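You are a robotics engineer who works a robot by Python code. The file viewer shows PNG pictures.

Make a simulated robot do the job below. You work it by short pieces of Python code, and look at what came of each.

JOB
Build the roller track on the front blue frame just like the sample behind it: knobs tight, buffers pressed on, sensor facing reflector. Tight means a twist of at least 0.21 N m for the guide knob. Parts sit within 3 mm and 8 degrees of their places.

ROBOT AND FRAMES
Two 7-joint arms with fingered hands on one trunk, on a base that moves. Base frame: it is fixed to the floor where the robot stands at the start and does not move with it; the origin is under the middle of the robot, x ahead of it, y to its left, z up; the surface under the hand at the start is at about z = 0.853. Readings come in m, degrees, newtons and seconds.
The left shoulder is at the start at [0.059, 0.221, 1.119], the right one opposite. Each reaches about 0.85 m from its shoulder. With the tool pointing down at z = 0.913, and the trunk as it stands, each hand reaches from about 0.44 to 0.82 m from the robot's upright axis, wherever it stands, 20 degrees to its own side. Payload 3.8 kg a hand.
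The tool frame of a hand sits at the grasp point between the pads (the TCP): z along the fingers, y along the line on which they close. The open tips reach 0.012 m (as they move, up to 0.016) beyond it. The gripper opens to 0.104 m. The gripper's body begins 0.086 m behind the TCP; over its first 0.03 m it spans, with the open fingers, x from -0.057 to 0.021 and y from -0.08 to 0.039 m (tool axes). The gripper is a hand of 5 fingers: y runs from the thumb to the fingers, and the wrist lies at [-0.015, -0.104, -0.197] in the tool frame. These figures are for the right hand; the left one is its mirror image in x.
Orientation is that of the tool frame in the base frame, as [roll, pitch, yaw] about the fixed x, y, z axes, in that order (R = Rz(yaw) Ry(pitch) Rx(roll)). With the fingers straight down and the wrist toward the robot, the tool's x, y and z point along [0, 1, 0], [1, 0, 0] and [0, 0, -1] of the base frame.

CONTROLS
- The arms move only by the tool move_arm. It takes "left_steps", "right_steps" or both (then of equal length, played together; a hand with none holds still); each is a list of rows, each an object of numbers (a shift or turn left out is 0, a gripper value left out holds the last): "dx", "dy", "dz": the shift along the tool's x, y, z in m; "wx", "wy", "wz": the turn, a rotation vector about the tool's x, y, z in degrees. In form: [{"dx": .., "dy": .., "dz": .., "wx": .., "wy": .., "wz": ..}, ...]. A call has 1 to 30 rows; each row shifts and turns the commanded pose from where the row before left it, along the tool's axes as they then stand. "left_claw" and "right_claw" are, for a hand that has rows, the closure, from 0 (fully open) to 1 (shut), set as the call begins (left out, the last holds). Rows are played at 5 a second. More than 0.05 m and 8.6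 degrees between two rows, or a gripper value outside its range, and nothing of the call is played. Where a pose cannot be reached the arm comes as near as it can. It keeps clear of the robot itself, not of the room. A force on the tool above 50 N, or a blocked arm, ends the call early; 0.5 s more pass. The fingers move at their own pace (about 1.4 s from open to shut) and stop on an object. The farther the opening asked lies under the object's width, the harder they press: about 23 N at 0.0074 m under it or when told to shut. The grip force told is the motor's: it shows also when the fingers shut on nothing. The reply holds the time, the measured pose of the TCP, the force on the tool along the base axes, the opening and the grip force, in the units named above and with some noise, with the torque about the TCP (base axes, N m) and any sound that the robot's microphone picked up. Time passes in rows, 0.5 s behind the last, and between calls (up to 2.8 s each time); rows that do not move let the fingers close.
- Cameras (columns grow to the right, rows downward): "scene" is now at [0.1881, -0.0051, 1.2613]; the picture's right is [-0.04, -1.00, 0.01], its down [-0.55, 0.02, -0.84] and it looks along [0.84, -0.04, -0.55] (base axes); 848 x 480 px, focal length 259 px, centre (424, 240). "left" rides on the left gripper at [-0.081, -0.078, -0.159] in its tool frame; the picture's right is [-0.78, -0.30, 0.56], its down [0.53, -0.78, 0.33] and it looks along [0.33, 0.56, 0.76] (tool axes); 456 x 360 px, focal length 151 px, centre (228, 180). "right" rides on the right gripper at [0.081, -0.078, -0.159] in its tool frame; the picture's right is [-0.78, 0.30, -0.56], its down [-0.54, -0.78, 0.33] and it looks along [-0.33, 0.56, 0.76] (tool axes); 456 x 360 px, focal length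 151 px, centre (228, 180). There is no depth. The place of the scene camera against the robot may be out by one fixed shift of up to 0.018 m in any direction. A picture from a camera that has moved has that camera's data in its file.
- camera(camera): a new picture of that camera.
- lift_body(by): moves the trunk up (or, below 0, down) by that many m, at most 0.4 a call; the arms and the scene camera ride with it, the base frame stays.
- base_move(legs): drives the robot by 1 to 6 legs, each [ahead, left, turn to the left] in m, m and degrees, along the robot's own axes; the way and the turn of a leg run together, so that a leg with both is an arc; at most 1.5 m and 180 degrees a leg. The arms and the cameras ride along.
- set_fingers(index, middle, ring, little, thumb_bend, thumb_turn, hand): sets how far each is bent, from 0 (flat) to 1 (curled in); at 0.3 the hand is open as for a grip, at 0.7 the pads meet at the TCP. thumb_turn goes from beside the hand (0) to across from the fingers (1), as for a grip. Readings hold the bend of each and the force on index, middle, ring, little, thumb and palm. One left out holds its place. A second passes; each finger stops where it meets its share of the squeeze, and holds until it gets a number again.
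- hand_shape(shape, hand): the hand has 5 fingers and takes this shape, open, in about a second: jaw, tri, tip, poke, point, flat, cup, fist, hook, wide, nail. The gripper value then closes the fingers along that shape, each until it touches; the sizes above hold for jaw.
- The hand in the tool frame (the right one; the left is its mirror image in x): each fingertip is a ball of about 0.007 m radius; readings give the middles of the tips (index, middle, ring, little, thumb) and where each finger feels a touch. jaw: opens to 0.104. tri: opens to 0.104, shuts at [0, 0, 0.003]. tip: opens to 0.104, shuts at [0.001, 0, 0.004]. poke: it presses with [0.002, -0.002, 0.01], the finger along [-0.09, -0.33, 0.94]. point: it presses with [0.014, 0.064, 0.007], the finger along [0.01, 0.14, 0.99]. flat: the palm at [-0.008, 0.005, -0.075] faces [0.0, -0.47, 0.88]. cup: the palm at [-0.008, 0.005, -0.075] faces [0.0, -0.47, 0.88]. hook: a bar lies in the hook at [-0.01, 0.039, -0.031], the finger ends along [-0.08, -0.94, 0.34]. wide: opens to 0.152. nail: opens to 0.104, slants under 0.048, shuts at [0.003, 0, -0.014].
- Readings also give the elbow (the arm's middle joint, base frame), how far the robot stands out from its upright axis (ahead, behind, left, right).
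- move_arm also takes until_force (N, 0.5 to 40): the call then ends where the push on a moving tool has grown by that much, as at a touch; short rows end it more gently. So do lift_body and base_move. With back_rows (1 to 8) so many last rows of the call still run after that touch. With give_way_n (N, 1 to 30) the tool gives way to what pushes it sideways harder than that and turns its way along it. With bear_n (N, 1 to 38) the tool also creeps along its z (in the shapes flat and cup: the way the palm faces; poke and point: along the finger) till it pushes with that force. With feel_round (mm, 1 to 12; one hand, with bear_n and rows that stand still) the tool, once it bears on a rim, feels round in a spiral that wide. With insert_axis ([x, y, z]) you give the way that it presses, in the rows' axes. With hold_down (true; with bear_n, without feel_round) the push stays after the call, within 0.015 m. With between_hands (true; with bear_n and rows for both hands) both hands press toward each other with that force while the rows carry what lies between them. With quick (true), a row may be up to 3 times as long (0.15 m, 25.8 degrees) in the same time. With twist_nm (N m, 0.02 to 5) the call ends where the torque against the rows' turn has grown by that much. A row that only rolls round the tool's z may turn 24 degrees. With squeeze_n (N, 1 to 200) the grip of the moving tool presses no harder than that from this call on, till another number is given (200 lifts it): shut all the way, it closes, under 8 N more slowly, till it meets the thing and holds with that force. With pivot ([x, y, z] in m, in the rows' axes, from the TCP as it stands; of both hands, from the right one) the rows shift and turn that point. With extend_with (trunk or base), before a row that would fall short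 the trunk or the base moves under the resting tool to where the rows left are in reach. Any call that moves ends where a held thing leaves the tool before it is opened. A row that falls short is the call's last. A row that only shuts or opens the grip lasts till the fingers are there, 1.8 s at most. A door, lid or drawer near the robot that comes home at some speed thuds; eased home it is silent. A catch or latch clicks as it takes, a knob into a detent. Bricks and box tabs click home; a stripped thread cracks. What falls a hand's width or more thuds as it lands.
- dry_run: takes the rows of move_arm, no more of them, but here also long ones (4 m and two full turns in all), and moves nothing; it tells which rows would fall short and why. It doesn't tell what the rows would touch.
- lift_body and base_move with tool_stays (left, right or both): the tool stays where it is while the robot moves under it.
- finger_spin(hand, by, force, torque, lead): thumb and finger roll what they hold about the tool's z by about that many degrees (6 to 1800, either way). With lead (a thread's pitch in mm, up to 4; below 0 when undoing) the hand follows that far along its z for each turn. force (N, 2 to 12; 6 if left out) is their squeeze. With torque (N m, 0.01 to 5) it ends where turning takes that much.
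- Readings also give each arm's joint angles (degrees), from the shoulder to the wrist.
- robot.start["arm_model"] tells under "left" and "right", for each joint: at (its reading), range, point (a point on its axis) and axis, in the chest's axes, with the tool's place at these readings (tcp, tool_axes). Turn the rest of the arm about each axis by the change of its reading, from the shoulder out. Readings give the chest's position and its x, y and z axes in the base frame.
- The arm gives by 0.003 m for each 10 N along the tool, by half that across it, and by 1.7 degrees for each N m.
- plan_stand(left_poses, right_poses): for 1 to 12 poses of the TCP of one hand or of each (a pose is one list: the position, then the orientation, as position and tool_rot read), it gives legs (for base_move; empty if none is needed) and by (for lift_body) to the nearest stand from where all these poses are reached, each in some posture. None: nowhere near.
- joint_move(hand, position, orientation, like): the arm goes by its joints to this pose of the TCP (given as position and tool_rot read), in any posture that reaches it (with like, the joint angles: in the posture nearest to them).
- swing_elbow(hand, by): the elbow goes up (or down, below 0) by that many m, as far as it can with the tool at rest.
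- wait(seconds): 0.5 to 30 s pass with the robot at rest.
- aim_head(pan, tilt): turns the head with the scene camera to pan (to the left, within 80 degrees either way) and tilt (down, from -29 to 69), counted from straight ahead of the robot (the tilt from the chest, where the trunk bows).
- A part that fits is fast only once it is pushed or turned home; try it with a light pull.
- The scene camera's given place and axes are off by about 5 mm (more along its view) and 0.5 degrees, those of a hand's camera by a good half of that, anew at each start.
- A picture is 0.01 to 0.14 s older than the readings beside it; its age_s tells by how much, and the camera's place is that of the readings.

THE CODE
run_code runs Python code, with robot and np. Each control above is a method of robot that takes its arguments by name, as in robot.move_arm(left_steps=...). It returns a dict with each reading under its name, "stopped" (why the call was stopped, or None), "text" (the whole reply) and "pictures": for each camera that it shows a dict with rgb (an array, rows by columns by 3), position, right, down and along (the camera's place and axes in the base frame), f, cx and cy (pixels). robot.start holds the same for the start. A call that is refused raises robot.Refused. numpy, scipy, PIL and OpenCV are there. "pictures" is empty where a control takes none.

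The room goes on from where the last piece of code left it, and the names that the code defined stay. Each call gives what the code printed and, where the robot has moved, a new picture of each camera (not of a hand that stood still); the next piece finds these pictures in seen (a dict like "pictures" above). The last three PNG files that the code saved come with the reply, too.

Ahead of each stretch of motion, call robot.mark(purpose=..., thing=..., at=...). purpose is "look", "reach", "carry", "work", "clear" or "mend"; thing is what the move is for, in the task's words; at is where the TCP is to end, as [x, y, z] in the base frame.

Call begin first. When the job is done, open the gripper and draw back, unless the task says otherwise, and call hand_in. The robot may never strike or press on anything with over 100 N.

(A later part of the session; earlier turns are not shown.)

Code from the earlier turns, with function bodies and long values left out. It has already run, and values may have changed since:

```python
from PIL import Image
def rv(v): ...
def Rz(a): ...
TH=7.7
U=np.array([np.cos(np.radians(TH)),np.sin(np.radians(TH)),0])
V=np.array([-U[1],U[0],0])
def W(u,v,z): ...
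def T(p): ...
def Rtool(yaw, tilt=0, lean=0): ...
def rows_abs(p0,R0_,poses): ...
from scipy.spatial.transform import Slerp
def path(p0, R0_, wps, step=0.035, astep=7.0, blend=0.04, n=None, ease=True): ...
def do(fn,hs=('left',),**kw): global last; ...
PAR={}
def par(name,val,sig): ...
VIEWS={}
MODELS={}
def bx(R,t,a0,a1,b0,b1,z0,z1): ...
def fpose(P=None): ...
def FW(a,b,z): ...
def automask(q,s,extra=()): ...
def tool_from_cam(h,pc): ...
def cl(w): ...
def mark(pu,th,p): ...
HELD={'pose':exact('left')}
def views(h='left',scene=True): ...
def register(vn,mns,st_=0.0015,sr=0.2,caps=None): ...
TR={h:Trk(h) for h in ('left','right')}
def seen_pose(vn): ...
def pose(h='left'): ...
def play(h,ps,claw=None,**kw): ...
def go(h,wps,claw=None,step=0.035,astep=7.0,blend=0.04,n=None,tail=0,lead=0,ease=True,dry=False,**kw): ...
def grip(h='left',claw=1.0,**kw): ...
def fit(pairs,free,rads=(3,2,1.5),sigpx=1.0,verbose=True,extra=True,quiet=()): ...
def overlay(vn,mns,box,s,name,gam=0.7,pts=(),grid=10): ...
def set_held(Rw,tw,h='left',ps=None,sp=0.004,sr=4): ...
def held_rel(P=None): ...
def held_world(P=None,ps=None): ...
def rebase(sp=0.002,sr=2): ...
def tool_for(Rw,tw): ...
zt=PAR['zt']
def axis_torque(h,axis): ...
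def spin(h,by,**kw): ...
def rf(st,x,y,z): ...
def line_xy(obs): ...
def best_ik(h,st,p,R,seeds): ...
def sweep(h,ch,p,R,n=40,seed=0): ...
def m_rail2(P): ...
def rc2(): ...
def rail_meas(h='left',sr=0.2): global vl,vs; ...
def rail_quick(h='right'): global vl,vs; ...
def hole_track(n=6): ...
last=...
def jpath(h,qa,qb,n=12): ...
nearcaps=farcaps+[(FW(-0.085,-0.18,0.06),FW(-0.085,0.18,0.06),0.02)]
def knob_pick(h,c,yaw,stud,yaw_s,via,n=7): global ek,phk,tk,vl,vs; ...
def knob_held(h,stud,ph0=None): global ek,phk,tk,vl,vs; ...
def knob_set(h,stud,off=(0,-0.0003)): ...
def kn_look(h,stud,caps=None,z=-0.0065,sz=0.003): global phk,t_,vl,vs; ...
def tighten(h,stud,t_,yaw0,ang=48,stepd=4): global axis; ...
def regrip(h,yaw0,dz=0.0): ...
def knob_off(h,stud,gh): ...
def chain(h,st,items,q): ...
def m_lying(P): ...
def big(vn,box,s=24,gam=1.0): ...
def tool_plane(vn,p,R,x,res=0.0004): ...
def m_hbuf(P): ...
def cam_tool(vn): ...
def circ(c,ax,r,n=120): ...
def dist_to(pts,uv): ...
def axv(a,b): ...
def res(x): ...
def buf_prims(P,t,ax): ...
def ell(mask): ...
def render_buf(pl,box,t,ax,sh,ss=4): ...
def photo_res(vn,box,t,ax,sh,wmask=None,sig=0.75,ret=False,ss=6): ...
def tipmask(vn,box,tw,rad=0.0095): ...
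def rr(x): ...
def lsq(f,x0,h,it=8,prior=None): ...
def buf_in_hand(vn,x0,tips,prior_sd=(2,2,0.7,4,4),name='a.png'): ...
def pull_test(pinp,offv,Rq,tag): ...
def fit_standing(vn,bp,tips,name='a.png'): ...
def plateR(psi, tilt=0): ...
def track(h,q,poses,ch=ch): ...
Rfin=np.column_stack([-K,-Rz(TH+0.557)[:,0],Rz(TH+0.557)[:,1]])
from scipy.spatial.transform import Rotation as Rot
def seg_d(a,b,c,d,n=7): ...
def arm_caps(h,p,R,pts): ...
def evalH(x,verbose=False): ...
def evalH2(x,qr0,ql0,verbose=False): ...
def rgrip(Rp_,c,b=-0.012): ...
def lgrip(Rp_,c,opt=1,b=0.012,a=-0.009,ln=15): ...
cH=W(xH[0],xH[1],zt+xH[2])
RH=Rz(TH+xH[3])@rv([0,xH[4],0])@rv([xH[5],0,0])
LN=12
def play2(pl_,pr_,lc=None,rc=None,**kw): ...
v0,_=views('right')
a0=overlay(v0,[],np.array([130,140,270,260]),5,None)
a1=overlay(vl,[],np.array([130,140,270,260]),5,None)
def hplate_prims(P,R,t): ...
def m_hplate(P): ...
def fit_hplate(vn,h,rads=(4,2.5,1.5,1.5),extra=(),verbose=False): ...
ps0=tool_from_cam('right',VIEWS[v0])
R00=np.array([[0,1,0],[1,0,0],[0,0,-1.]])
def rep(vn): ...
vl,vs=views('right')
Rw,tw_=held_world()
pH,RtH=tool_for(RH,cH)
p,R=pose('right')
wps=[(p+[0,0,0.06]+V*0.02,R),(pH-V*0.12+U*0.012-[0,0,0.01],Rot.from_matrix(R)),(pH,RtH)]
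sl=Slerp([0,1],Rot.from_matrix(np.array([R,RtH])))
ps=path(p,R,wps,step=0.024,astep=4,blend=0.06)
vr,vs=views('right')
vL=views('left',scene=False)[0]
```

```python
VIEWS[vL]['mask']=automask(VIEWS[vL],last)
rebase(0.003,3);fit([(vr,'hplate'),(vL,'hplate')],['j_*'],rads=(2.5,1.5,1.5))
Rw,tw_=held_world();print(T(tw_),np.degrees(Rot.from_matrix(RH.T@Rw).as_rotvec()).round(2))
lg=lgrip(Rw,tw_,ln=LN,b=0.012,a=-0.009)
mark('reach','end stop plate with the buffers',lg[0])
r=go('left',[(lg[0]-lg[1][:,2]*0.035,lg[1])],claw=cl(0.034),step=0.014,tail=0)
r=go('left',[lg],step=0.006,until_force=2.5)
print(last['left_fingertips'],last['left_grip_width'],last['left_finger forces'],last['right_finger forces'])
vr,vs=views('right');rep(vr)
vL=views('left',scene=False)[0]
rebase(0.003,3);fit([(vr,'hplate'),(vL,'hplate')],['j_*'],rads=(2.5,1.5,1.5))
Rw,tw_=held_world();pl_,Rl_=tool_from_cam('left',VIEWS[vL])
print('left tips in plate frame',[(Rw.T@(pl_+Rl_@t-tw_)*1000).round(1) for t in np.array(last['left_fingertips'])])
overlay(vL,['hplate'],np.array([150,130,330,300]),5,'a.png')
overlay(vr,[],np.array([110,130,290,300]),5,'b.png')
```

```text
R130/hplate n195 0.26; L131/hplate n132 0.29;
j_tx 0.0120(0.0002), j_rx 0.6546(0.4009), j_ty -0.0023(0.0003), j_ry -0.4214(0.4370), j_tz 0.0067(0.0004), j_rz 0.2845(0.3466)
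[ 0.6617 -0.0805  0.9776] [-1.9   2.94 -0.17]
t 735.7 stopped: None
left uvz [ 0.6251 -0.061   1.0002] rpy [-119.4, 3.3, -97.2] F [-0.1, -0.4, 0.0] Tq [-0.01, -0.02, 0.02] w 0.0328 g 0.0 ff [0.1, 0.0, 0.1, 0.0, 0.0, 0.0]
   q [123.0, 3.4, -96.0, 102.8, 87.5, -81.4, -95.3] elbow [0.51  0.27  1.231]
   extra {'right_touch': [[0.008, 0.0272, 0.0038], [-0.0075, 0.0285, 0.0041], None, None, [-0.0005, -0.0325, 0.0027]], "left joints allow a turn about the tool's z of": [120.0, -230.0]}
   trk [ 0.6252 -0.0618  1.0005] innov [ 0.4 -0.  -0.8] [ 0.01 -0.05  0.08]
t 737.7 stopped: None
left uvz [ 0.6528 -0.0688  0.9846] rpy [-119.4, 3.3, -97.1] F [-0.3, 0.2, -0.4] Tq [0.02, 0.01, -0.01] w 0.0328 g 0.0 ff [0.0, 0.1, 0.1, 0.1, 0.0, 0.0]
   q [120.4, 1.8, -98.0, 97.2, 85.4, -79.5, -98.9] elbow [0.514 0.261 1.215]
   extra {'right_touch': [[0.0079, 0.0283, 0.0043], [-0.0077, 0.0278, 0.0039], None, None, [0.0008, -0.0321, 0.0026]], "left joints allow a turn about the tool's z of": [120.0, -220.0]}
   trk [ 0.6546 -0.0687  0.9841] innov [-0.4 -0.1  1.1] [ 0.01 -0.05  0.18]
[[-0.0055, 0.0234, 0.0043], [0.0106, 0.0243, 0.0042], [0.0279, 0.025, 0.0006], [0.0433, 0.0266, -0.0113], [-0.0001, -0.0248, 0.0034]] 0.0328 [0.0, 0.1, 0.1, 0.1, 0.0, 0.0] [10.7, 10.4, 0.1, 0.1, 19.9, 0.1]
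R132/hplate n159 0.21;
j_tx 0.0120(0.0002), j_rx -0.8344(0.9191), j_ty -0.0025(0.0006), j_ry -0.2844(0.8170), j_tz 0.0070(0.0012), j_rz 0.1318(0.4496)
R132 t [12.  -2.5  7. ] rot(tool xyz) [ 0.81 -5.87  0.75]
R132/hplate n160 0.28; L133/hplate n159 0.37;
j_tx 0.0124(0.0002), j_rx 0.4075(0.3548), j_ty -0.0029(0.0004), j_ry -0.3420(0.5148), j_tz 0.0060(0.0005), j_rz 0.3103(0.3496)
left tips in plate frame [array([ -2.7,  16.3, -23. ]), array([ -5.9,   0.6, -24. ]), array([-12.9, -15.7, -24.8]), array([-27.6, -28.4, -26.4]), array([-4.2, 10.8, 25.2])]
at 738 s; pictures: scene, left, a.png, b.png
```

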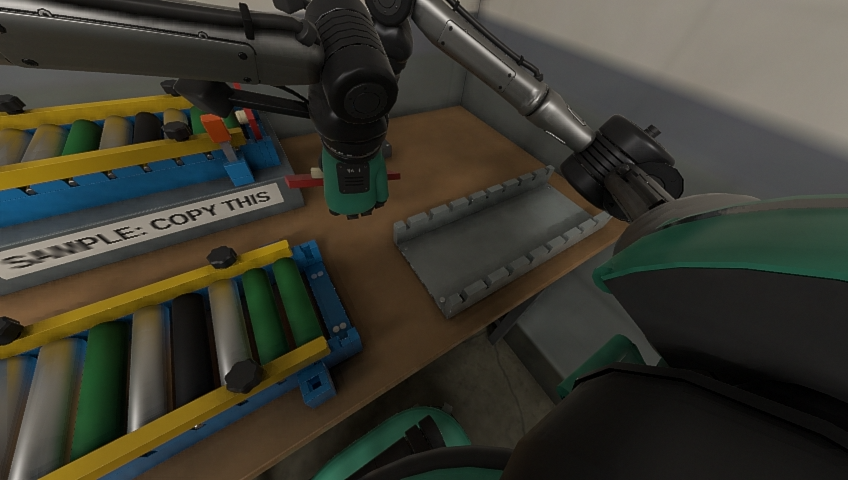

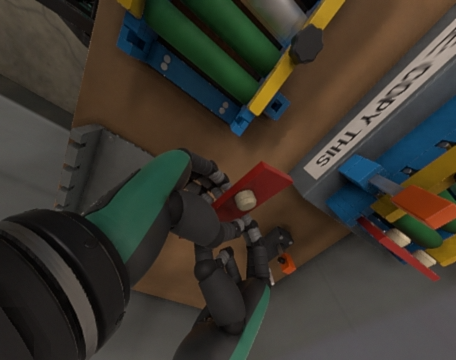

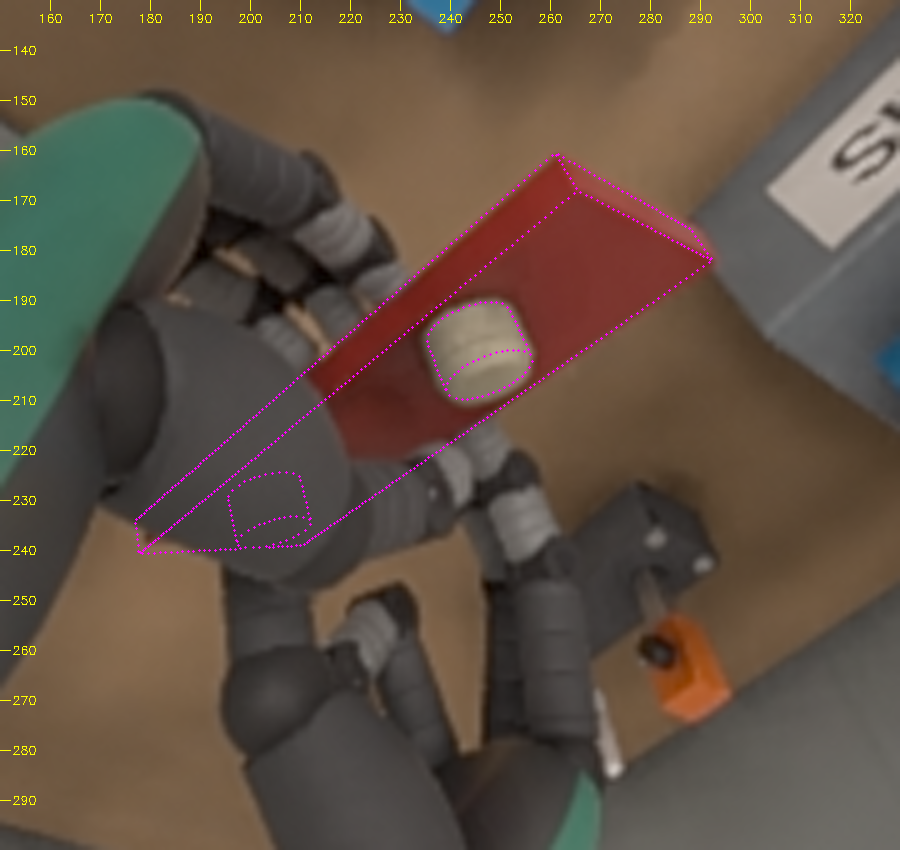

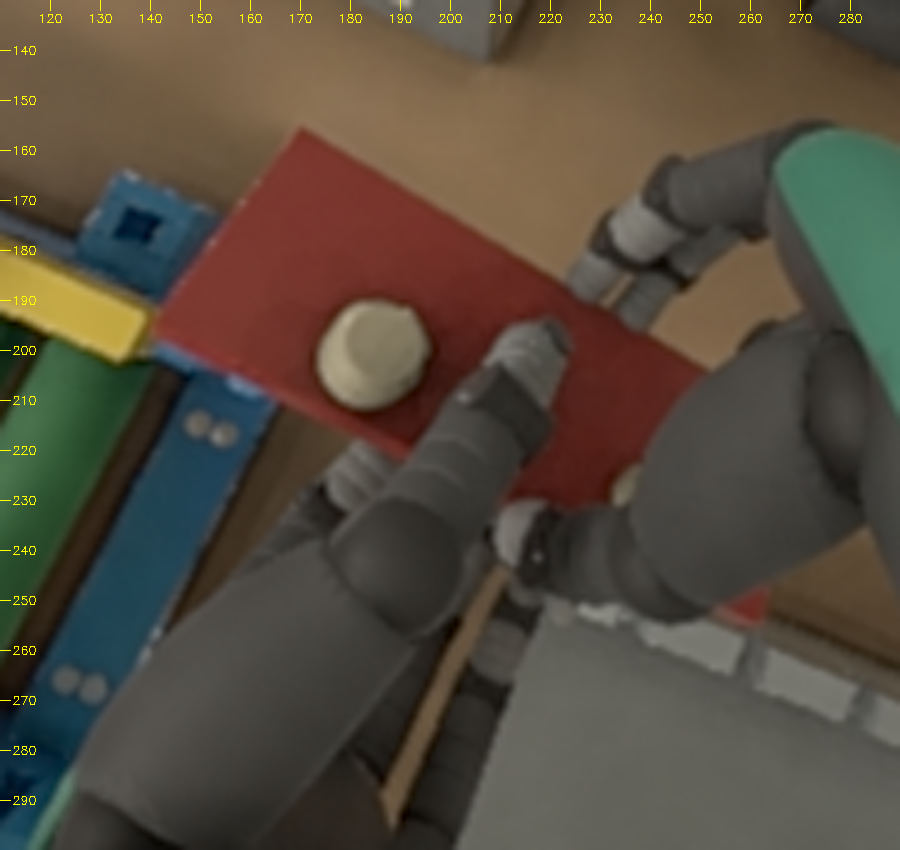

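```python
mark('reach','end stop plate with the buffers',pose('left')[0])
grip('left',1.0,squeeze_n=200)
play('left',[pose('left')]*3)
print(last['left_fingertips'],last['left_grip_width'],last['left_finger forces'],last.get('left_touch'),last['right_finger forces'],last['left_mean force'],last['right_mean force'])
vr,vs=views('right')
vL=views('left',scene=False)[0]
overlay(vL,['hplate'],np.array([150,130,330,300]),5,'a.png')
overlay(vr,['hplate'],np.array([110,130,290,300]),5,'b.png')
```

```text
t 739.2 stopped: None
left uvz [ 0.6524 -0.0689  0.9844] rpy [-119.4, 3.4, -97.3] F [-1.1, 0.1, -1.1] Tq [0.05, 0.0, -0.06] w 0.0064 g 23.3 ff [6.3, 3.5, 2.2, 1.1, 10.9, 0.0]
   q [120.5, 1.8, -98.0, 97.3, 85.4, -79.5, -98.9] elbow [0.514 0.261 1.215]
   extra {'left_mean force': [-0.57, 0.18, 0.18], 'left_touch': [[-0.0064, 0.0075, 0.0038], [0.0112, 0.0058, 0.0045], [0.0265, 0.0046, 0.0005], [0.0431, 0.0046, -0.0117], [0.0004, -0.0042, 0.0035]], 'right_mean force': [0.46, 0.01, -2.03], 'right_touch': [[0.0079, 0.0285, 0.0037], [-0.0082, 0.0278, 0.0037], None, None, [0.0003, -0.0318, 0.0028]], "left joints allow a turn about the tool's z of": [120.0, -220.0]}
   trk [ 0.6545 -0.0688  0.9842] innov [-0.6 -0.3  0.5] [ 0.1  -0.06 -0.07]
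   tips [[-0.0058, 0.0104, 0.0035], [0.0107, 0.0114, 0.0042], [0.0267, 0.0097, 0.0008], [0.0433, 0.0102, -0.0114], [-0.0001, -0.0092, 0.0025]]
t 739.9 stopped: None
left uvz [ 0.6523 -0.069   0.9843] rpy [-119.4, 3.5, -97.1] F [-1.3, -1.6, 0.2] Tq [0.1, 0.01, -0.07] w 0.0041 g 23.2 ff [12.0, 6.7, 2.7, 1.8, 20.7, 0.1]
   q [120.5, 1.7, -98.0, 97.2, 85.4, -79.6, -99.0] elbow [0.514 0.261 1.215]
   extra {'left_mean force': [-0.79, -1.2, -0.18], 'left_touch': [[-0.0058, 0.0072, 0.004], [0.0102, 0.0055, 0.0038], [0.0276, 0.0052, 0.0], [0.0421, 0.0043, -0.012], [-0.0001, -0.003, 0.0035]], 'right_mean force': [0.83, 0.95, -0.51], 'right_touch': [[0.0093, 0.0288, 0.0038], [-0.0087, 0.0283, 0.0034], None, None, [0.0, -0.0319, 0.0035]], "left joints allow a turn about the tool's z of": [120.0, -220.0]}
   trk [ 0.6542 -0.0692  0.9843] innov [-1.4 -1.8  0.4] [ 0.19 -0.08  0.14]
[[-0.0058, 0.0104, 0.0035], [0.0101, 0.011, 0.0038], [0.0266, 0.0095, 0.0006], [0.0417, 0.0092, -0.0124], [-0.0012, -0.0082, 0.003]] 0.0041 [12.0, 6.7, 2.7, 1.8, 20.7, 0.1] [[-0.0058, 0.0072, 0.004], [0.0102, 0.0055, 0.0038], [0.0276, 0.0052, 0.0], [0.0421, 0.0043, -0.012], [-0.0001, -0.003, 0.0035]] [10.7, 10.6, 0.0, 0.0, 19.8, 0.0] [-0.79, -1.2, -0.18] [0.83, 0.95, -0.51]
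at 740 s; pictures: scene, left, a.png, b.png
```

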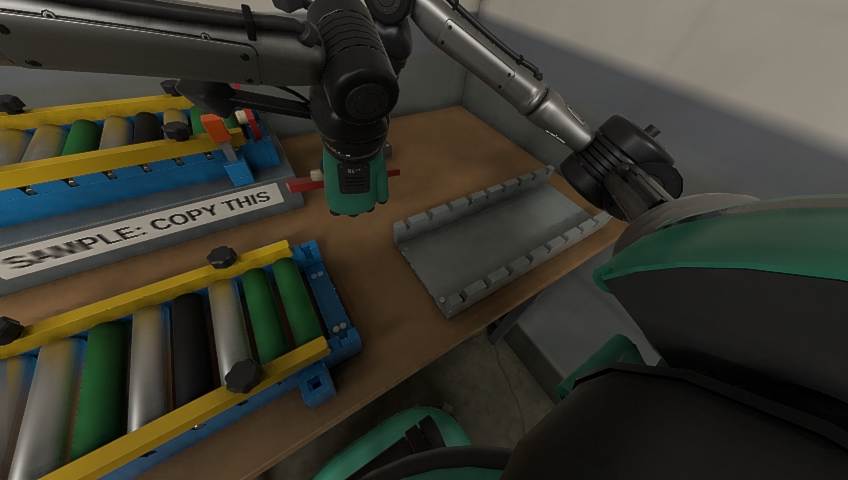

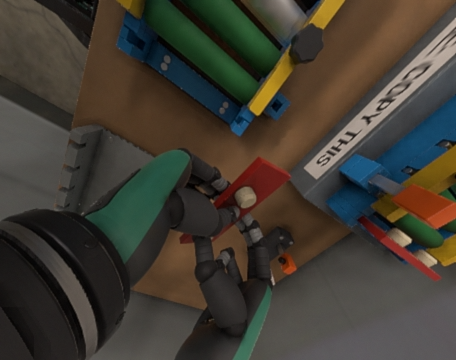

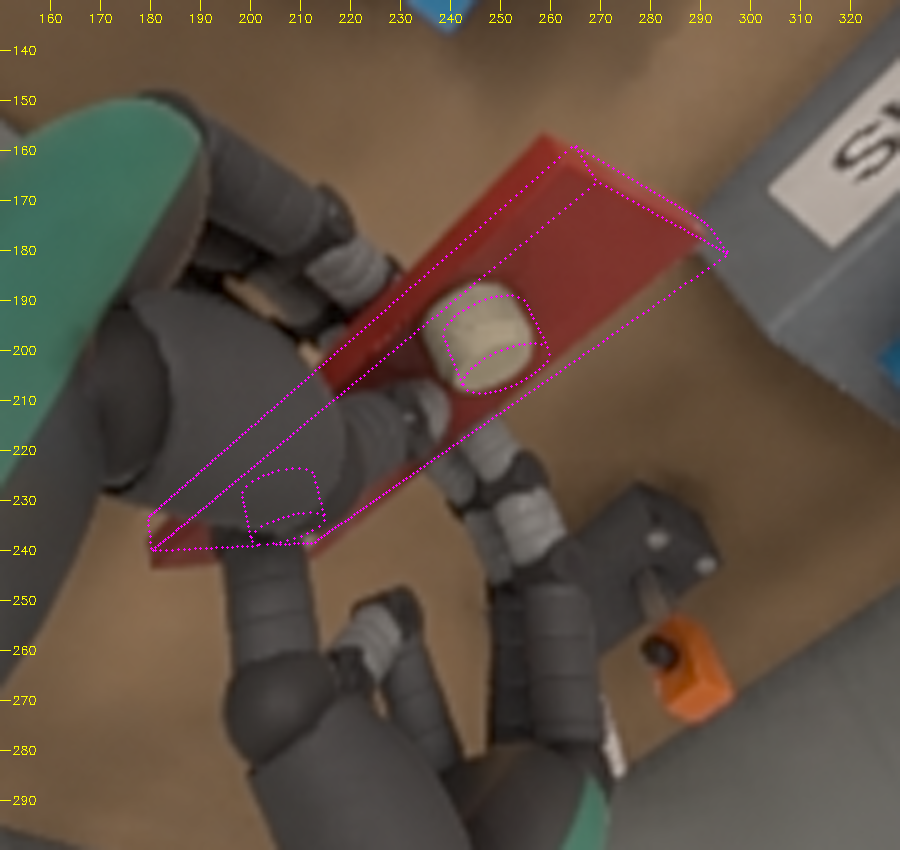

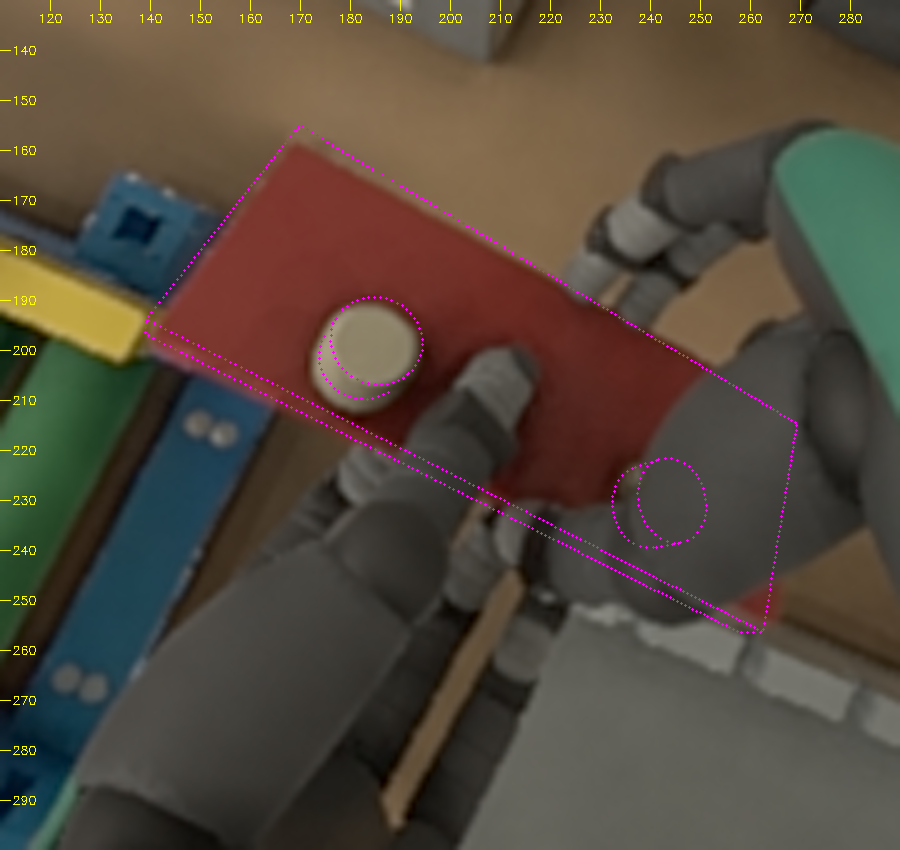

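```python
p,R=pose('right')
pr_=p-R[:,2]*0.04-V*0.075+[0,0,0.01]
mark('clear','end stop plate with the buffers',pr_)
grip('right',cl(0.07))
assert last['left_finger forces'][4]>10
go('right',[(p-R[:,2]*0.035,R),(pr_,Rtool(5,tilt=-12,lean=5))],step=0.02,blend=0.02)
print(last['left_fingertips'],last['left_grip_width'],last['left_finger forces'],last.get('left_touch'))
vr,vs=views('right')
vL=views('left',scene=False)[0]
Rw,tw_=held_world();Rw=Rw@rv([-4,0,0])
set_held(Rw,tw_,'left',ps=tool_from_cam('left',VIEWS[vL]),sp=0.003,sr=4)
fit([(vL,'hplate'),(vr,'hplate')],['j_*'],rads=(6,4,2.5,1.5,1.5))
overlay(vL,['hplate'],np.array([150,130,330,300]),5,'a.png')
overlay(vr,['hplate'],np.array([40,110,290,300]),4,'b.png')
Rr,tr=held_rel();print(Rr.round(3),tr.round(4))
```

```text
t 741.4 stopped: None
right uvz [ 0.6654 -0.0926  0.9808] rpy [-152.9, -14.5, 91.2] F [0.1, 0.0, 0.6] Tq [0.0, -0.01, 0.02] w 0.0708 g 0.0 ff [0.1, 0.0, 0.1, 0.0, 0.0, 0.0]
   q [79.0, 50.6, -51.4, 106.2, 82.3, -97.0, 57.0] elbow [ 0.434 -0.371  1.062]
   extra {'left_mean force': [-0.43, -0.29, -0.09], 'left_touch': [[-0.0073, 0.0081, 0.0041], [0.0101, 0.0062, 0.0034], [0.0266, 0.0037, 0.0002], [0.0415, 0.0018, -0.0122], [-0.0007, -0.0036, 0.0033]], 'right_mean force': [0.3, 0.13, 0.02], "right joints allow a turn about the tool's z of": [110.0, -130.0]}
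   trk [ 0.6648 -0.0934  0.9803] innov [0.8 0.6 0.2] [ 0.09 -0.03  0.23]
   tips [[0.0088, 0.0416, 0.0045], [-0.0088, 0.0423, 0.0039], [-0.0262, -0.0065, -0.0564], [-0.0358, -0.008, -0.0636], [0.0001, -0.0434, 0.0028]]
t 743.5 stopped: None
right uvz [ 0.6836 -0.1791  1.0245] rpy [-167.6, -4.9, 101.4] F [-0.8, -0.4, 0.2] Tq [-0.01, -0.04, -0.04] w 0.0708 g 0.1 ff [0.0, 0.0, 0.0, 0.1, 0.0, 0.0]
   q [81.7, 60.4, -47.3, 109.4, 77.1, -95.9, 39.2] elbow [ 0.401 -0.402  1.085]
   extra {'left_touch': [[-0.0073, 0.0069, 0.0041], [0.0101, 0.005, 0.004], [0.0271, 0.0029, -0.0004], [0.0423, 0.0017, -0.0124], [-0.0001, -0.0028, 0.0026]], "right joints allow a turn about the tool's z of": [130.0, -110.0]}
   trk [ 0.6822 -0.1793  1.0247] innov [1.4 0.5 0.3] [-0.01  0.35 -0.23]
[[-0.0075, 0.0109, 0.0043], [0.0095, 0.0095, 0.0045], [0.0268, 0.0091, 0.0001], [0.0411, 0.0073, -0.0128], [-0.0012, -0.0082, 0.003]] 0.0042 [13.8, 6.4, 1.4, 1.3, 20.5, 0.1] [[-0.0073, 0.0069, 0.0041], [0.0101, 0.005, 0.004], [0.0271, 0.0029, -0.0004], [0.0423, 0.0017, -0.0124], [-0.0001, -0.0028, 0.0026]]
L137/hplate n210 0.19; R136/hplate n320 0.23;
j_tx 0.0071(0.0001), j_rx -1.1490(0.2604), j_ty -0.0001(0.0002), j_ry -0.3645(0.1574), j_tz 0.0105(0.0002), j_rz -2.4668(0.1688)
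[[-0.203 -0.972 -0.118]
 [ 0.019  0.117 -0.993]
 [ 0.979 -0.204 -0.005]] [ 0.0071 -0.0001  0.0105]
at 743 s; pictures: scene, right, a.png, b.png
```

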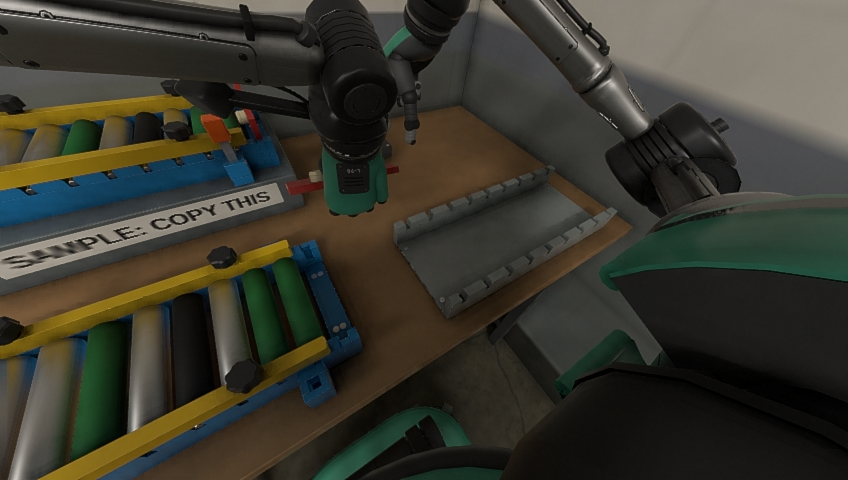

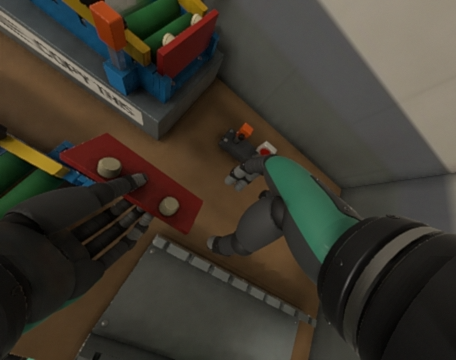

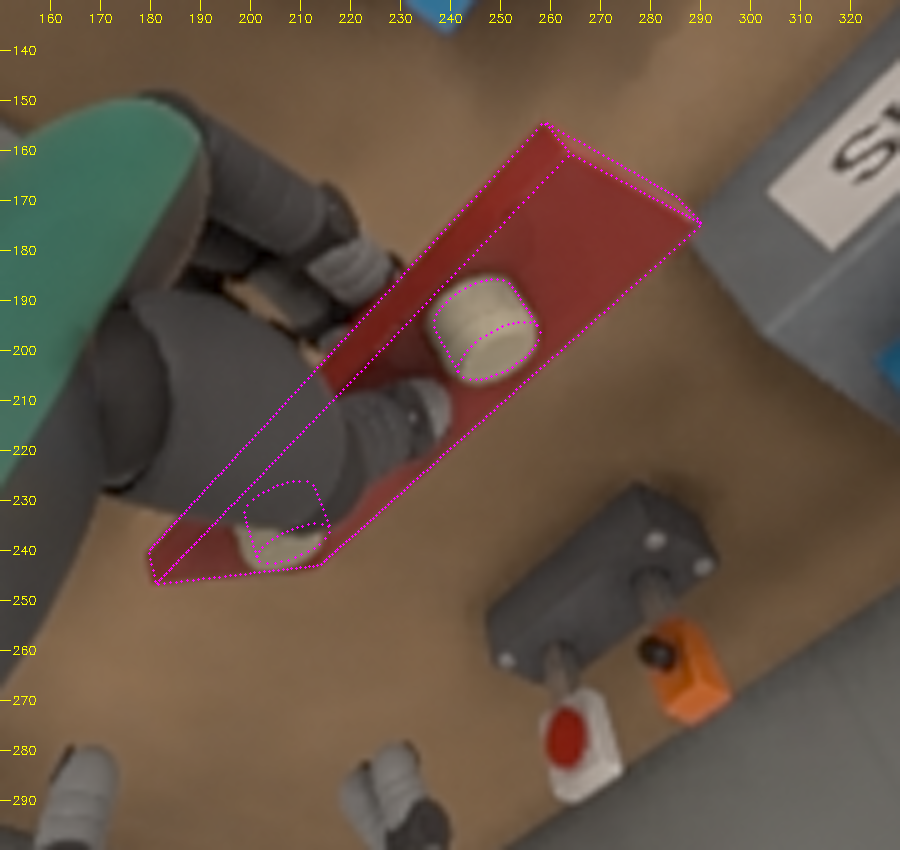

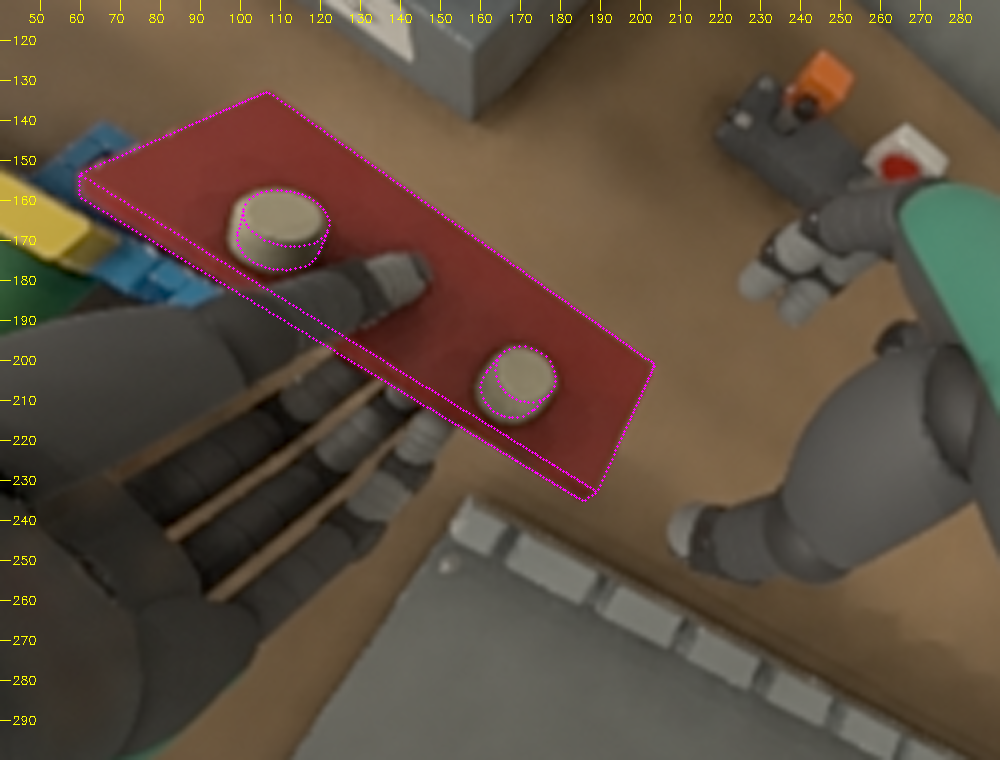

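```python
cfin=FW(0,-0.1983,0.055)
t1=tool_for(Rfin,cfin+[0,0,0.058]-V*0.02);t2=tool_for(Rfin,cfin+[0,0,0.043])
mark('carry','end stop plate with the buffers',tool_for(Rfin,cfin)[0])
p,R=pose('left');ps=path(p,R,[t1,t2],step=0.025,astep=6,blend=0.02)
Rr,tr=held_rel()
for pp,RR in ps[::3]:
    cs=np.array([T(pp+RR@(tr+Rr@[a,b,0])) for a in (-.03,.03) for b in (-.082,.082)]);print(round(cs[:,2].min()-zt,3),cs[:,1].min().round(3),cs[:,1].max().round(3),end=' | ')
t=robot.dry_run(left_steps=rows_abs(p,R,ps))['text'];print(len(ps),t)
assert 'every row' in t
play('left',ps+[ps[-1]]*2)
print(last['left_fingertips'],last['left_grip_width'],last['left_finger forces'],last.get('left_touch'))
vL,vs=views('left')
vr=views('right',scene=False)[0]
HELD['pose']=tool_from_cam('left',VIEWS[vL])
overlay(vL,['hplate','frameR'],np.array([130,110,330,300]),5,'a.png')
overlay(vs,['hplate','frameR'],np.array([270,190,400,390]),5,'b.png')
overlay(vr,['hplate','frameR'],np.array([0,110,200,300]),5,'c.png')
```

```text
0.107 -0.159 0.006 | 0.099 -0.149 0.018 | 0.087 -0.131 0.023 | 0.079 -0.107 0.022 | 0.075 -0.077 0.015 | 0.077 -0.043 0.004 | 0.078 -0.002 -0.001 | 21 every row is in reach
left fingertips at the last pose, as now bent (base frame): [[0.516, 0.073, 0.954], [0.533, 0.074, 0.958], [0.549, 0.075, 0.965], [0.561, 0.077, 0.981], [0.521, 0.092, 0.957]]
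t 748.4 stopped: None
left uvz [0.5293 0.0119 0.959 ] rpy [-178.8, -11.8, 1.2] F [-0.8, 0.4, 0.4] Tq [-0.02, 0.02, -0.04] w 0.0041 g 22.4 ff [13.3, 6.1, 1.8, 0.5, 21.3, 0.0]
   q [107.3, 38.9, -89.3, 128.6, 90.8, -53.7, -8.2] elbow [0.483 0.439 1.149]
   extra {'left_mean force': [0.09, -0.15, 0.01], 'left_touch': [[-0.0074, 0.0059, 0.0029], [0.011, 0.0052, 0.0042], [0.0287, 0.0038, 0.0005], [0.0394, 0.0047, -0.009], [-0.0003, -0.0049, 0.0027]], 'right_mean force': [0.06, 0.24, -0.16], "left joints allow a turn about the tool's z of": [180.0, -150.0]}
   trk [0.5294 0.0128 0.9596] innov [ 0.2 -0.  -2. ] [ 0.05 -0.08 -0.11]
[[-0.0064, 0.0093, 0.0034], [0.0112, 0.0098, 0.0044], [0.0278, 0.0092, 0.0008], [0.0411, 0.0073, -0.0128], [-0.0004, -0.0091, 0.0026]] 0.0041 [13.3, 6.1, 1.8, 0.5, 21.3, 0.0] [[-0.0074, 0.0059, 0.0029], [0.011, 0.0052, 0.0042], [0.0287, 0.0038, 0.0005], [0.0394, 0.0047, -0.009], [-0.0003, -0.0049, 0.0027]]
at 748 s; pictures: scene, left, a.png, b.png, c.png
```

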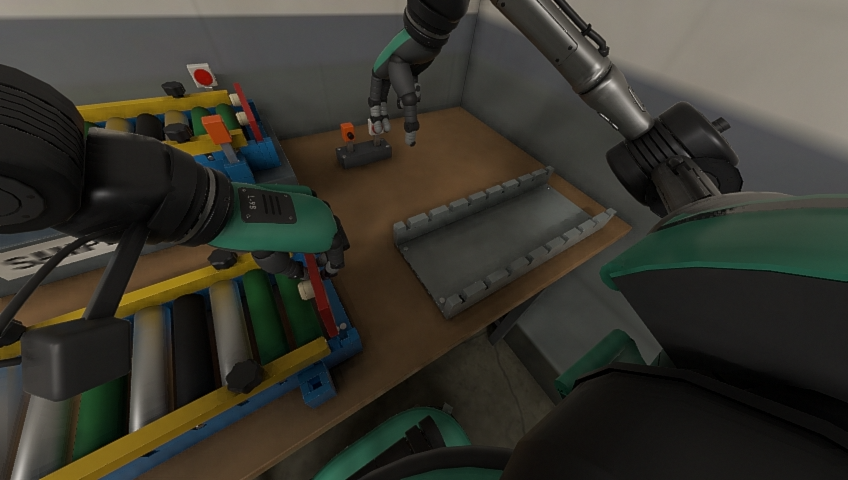

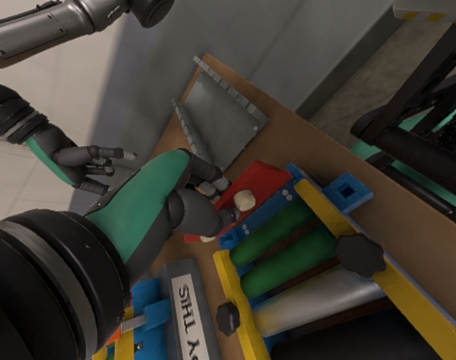

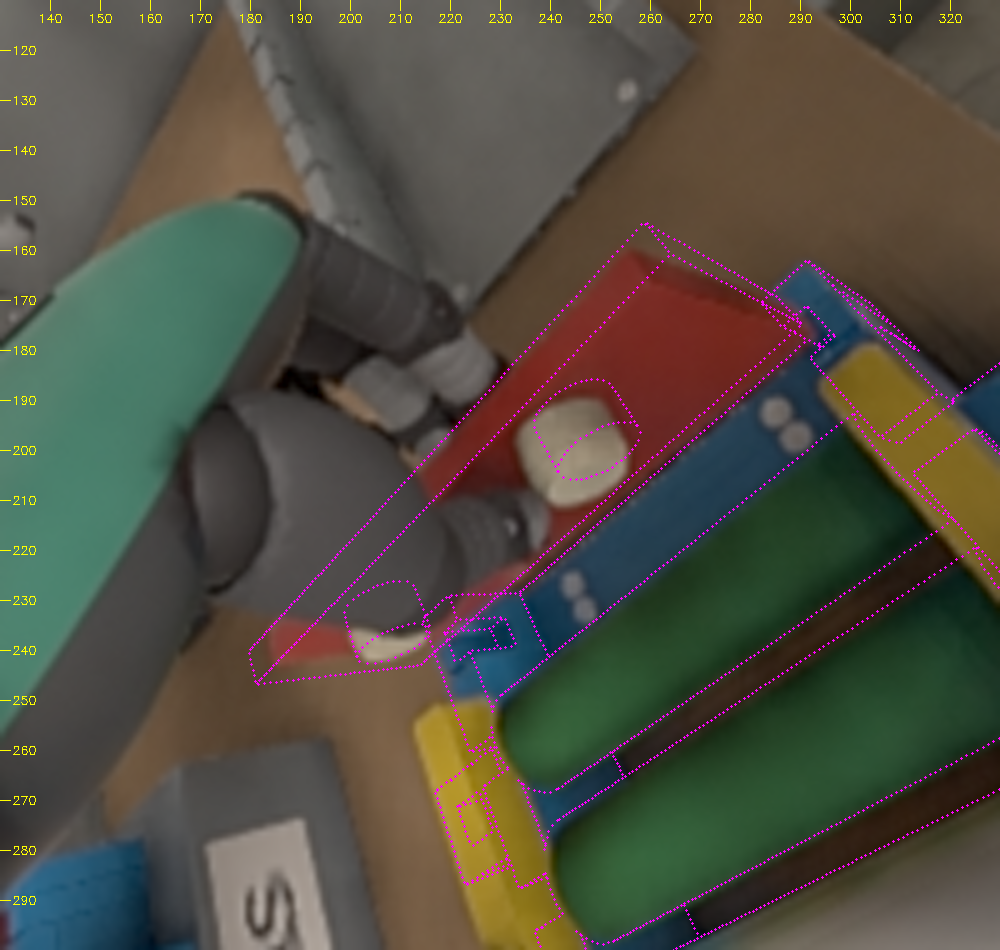

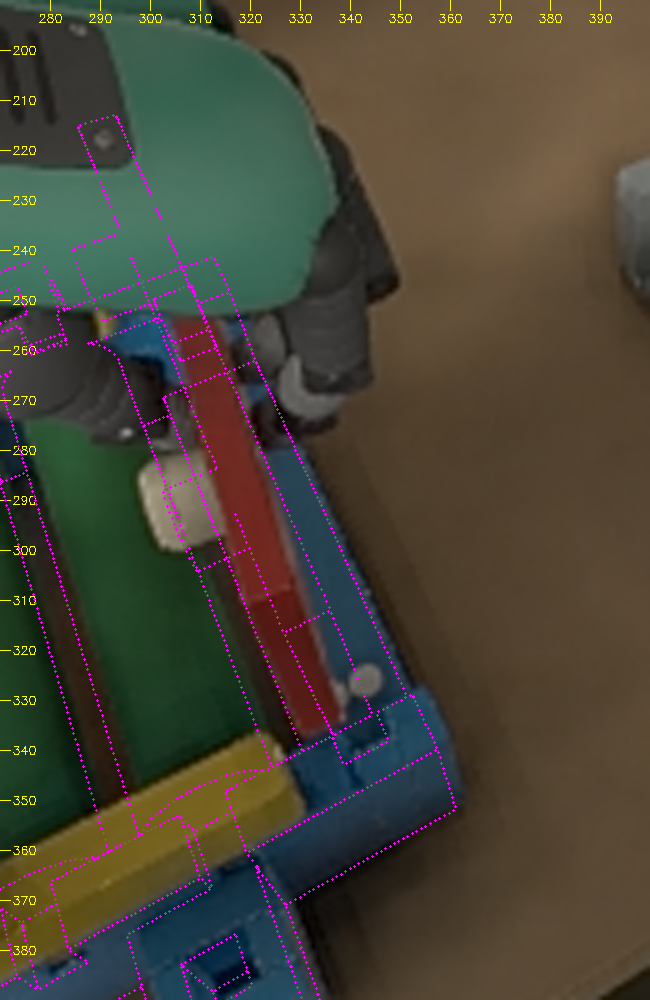

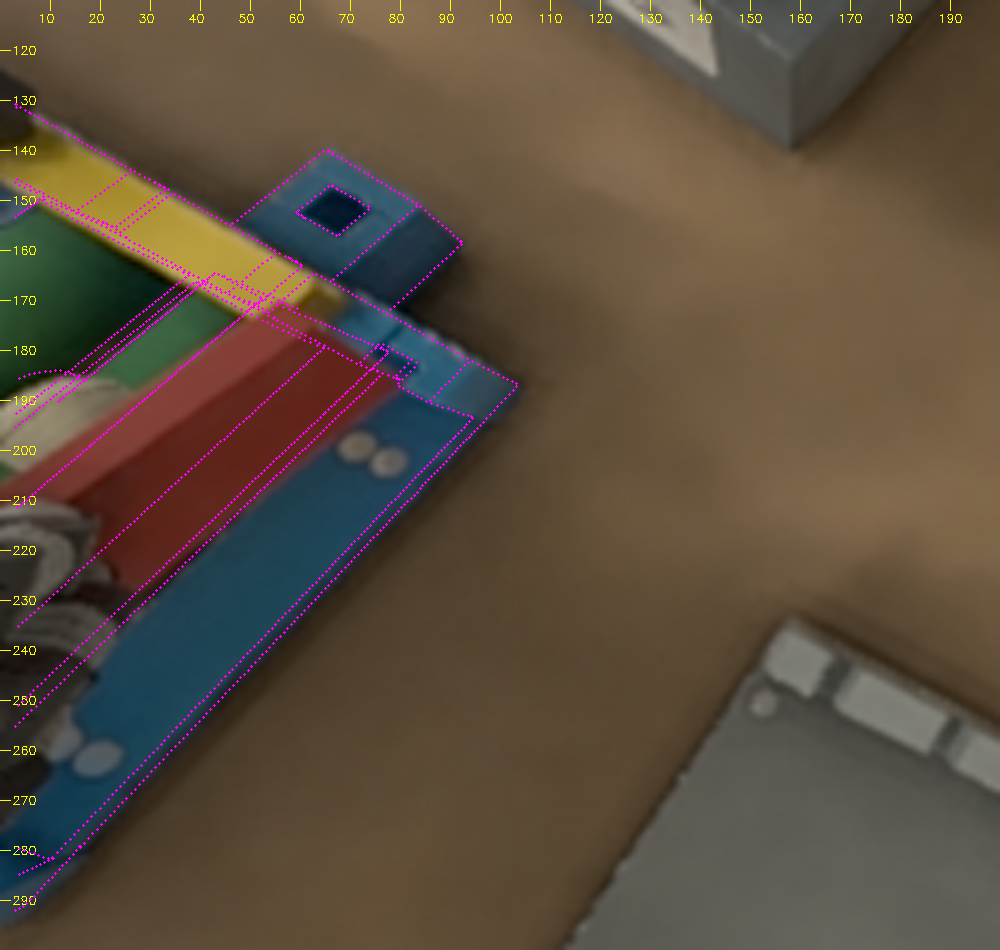

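```python
print([(k,round(PAR[k],4)) for k in PAR if k.startswith('f_') or k.startswith('g_')])
def plate_caps():
    Rw,tw_=held_world();return [(tw_+Rw@[a,-0.08,0],tw_+Rw@[a,0.08,0],0.016) for a in (-0.022,0,0.022)]
def plate_report():
    Rw,tw_=held_world();Rf,tf=fpose()
    Rf=Rz(TH+0.557);o=FW(0,0,0)
    for nm,b in (('near',0.082),('far',-0.082)):
        print(nm,'bottom (a,b,z mm)',(Rf.T@(tw_+Rw@[0.03,b,0]-o)*1000).round(1),'top',(Rf.T@(tw_+Rw@[-0.03,b,0]-o)*1000).round(1))
    print('rot vs final (U,V,K deg)',T(np.degrees(Rot.from_matrix(Rw@Rfin.T).as_rotvec())).round(2))
def plate_measure(vL,vs,vr,rads=(7,5,3,2,1.5,1.5)):
    HELD['pose']=tool_from_cam('left',VIEWS[vL])
    rebase(0.004,5);fit([(vL,'hplate')],['j_*'],rads=rads,verbose=False)
    for vn in (vL,vs,vr): register(vn,['frameR','rail1','rail2'],st_=0.002,sr=0.3,caps=plate_caps()+list(nearcaps))
    HELD['pose']=seen_pose(vL)
    rebase(0.003,3);fit([(vL,'hplate'),(vs,'hplate'),(vr,'hplate')],['j_*'],rads=(3,2,1.5,1.5))
    plate_report()
plate_measure(vL,vs,vr)
overlay(vL,['hplate','frameR'],np.array([170,140,320,270]),7,'a.png')
overlay(vs,['hplate','frameR'],np.array([285,240,375,360]),8,'b.png')
overlay(vr,['hplate','frameR'],np.array([0,150,120,250]),8,'c.png')
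```

```text
[('f_u', np.float64(0.5365)), ('f_v', np.float64(0.2103)), ('f_yaw', np.float64(0.5567)), ('f_p', np.float64(0.04)), ('f_sw', np.float64(0.0108)), ('f_hb', np.float64(0.0352)), ('f_ht', np.float64(0.0489)), ('f_ai', np.float64(0.0747)), ('f_ao', np.float64(0.091)), ('f_bl', np.float64(0.1834)), ('f_br', np.float64(-0.2133)), ('f_g', np.float64(-0.1978)), ('f_gw', np.float64(0.0116)), ('f_ga', np.float64(0.0829)), ('f_gz', np.float64(0.0251)), ('f_sb', np.float64(-0.1502)), ('f_sa', np.float64(0.1099)), ('f_so', np.float64(0.0149)), ('f_sh', np.float64(0.0063)), ('f_sz', np.float64(0.0389)), ('f_cz', np.float64(0.0107)), ('f_cl', np.float64(0.15)), ('f_cr', np.float64(-0.1828)), ('f_st', np.float64(0.1)), ('f_sta', 0.0829), ('f_stz', 0.079), ('f_cl2', np.float64(0.1796)), ('g_l', np.float64(0.177)), ('g_w', np.float64(0.0082)), ('g_h', np.float64(0.0213)), ('g_hr', 0.0035), ('g_hb', 0.1), ('f_str', 0.003)]
L138/frameR n143 0.21;
vL138_tx -0.0007(0.0009), vL138_rx -0.1245(0.2307), vL138_ty -0.0005(0.0009), vL138_ry -0.0089(0.2214), vL138_tz 0.0006(0.0009), vL138_rz 0.0257(0.1028)
S138/frameR n347 0.12;
vS138_tx -0.0006(0.0011), vS138_rx 0.1232(0.1670), vS138_ty 0.0007(0.0012), vS138_ry 0.0619(0.1701), vS138_tz -0.0002(0.0011), vS138_rz 0.0731(0.0674)
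R139/frameR n186 0.32;
vR139_tx -0.0003(0.0013), vR139_rx 0.0132(0.2117), vR139_ty 0.0008(0.0014), vR139_ry -0.0130(0.1958), vR139_tz -0.0003(0.0011), vR139_rz -0.0248(0.1406)
L138/hplate n190 0.28; S138/hplate n94 0.32; R139/hplate n206 0.17;
j_tx 0.0071(0.0002), j_rx -0.6418(0.1770), j_ty -0.0014(0.0001), j_ry -0.0978(0.2121), j_tz 0.0111(0.0003), j_rz -0.3227(0.1092)
near bottom (a,b,z mm) [ -84.3 -189.9   73.8] top [ -78.3 -191.2  133.4]
far bottom (a,b,z mm) [  78.4 -202.6   57.2] top [  84.3 -203.9  116.9]
rot vs final (U,V,K deg) [ 0.95  5.77 -4.52]
at 748 s; pictures: a.png, b.png, c.png
```

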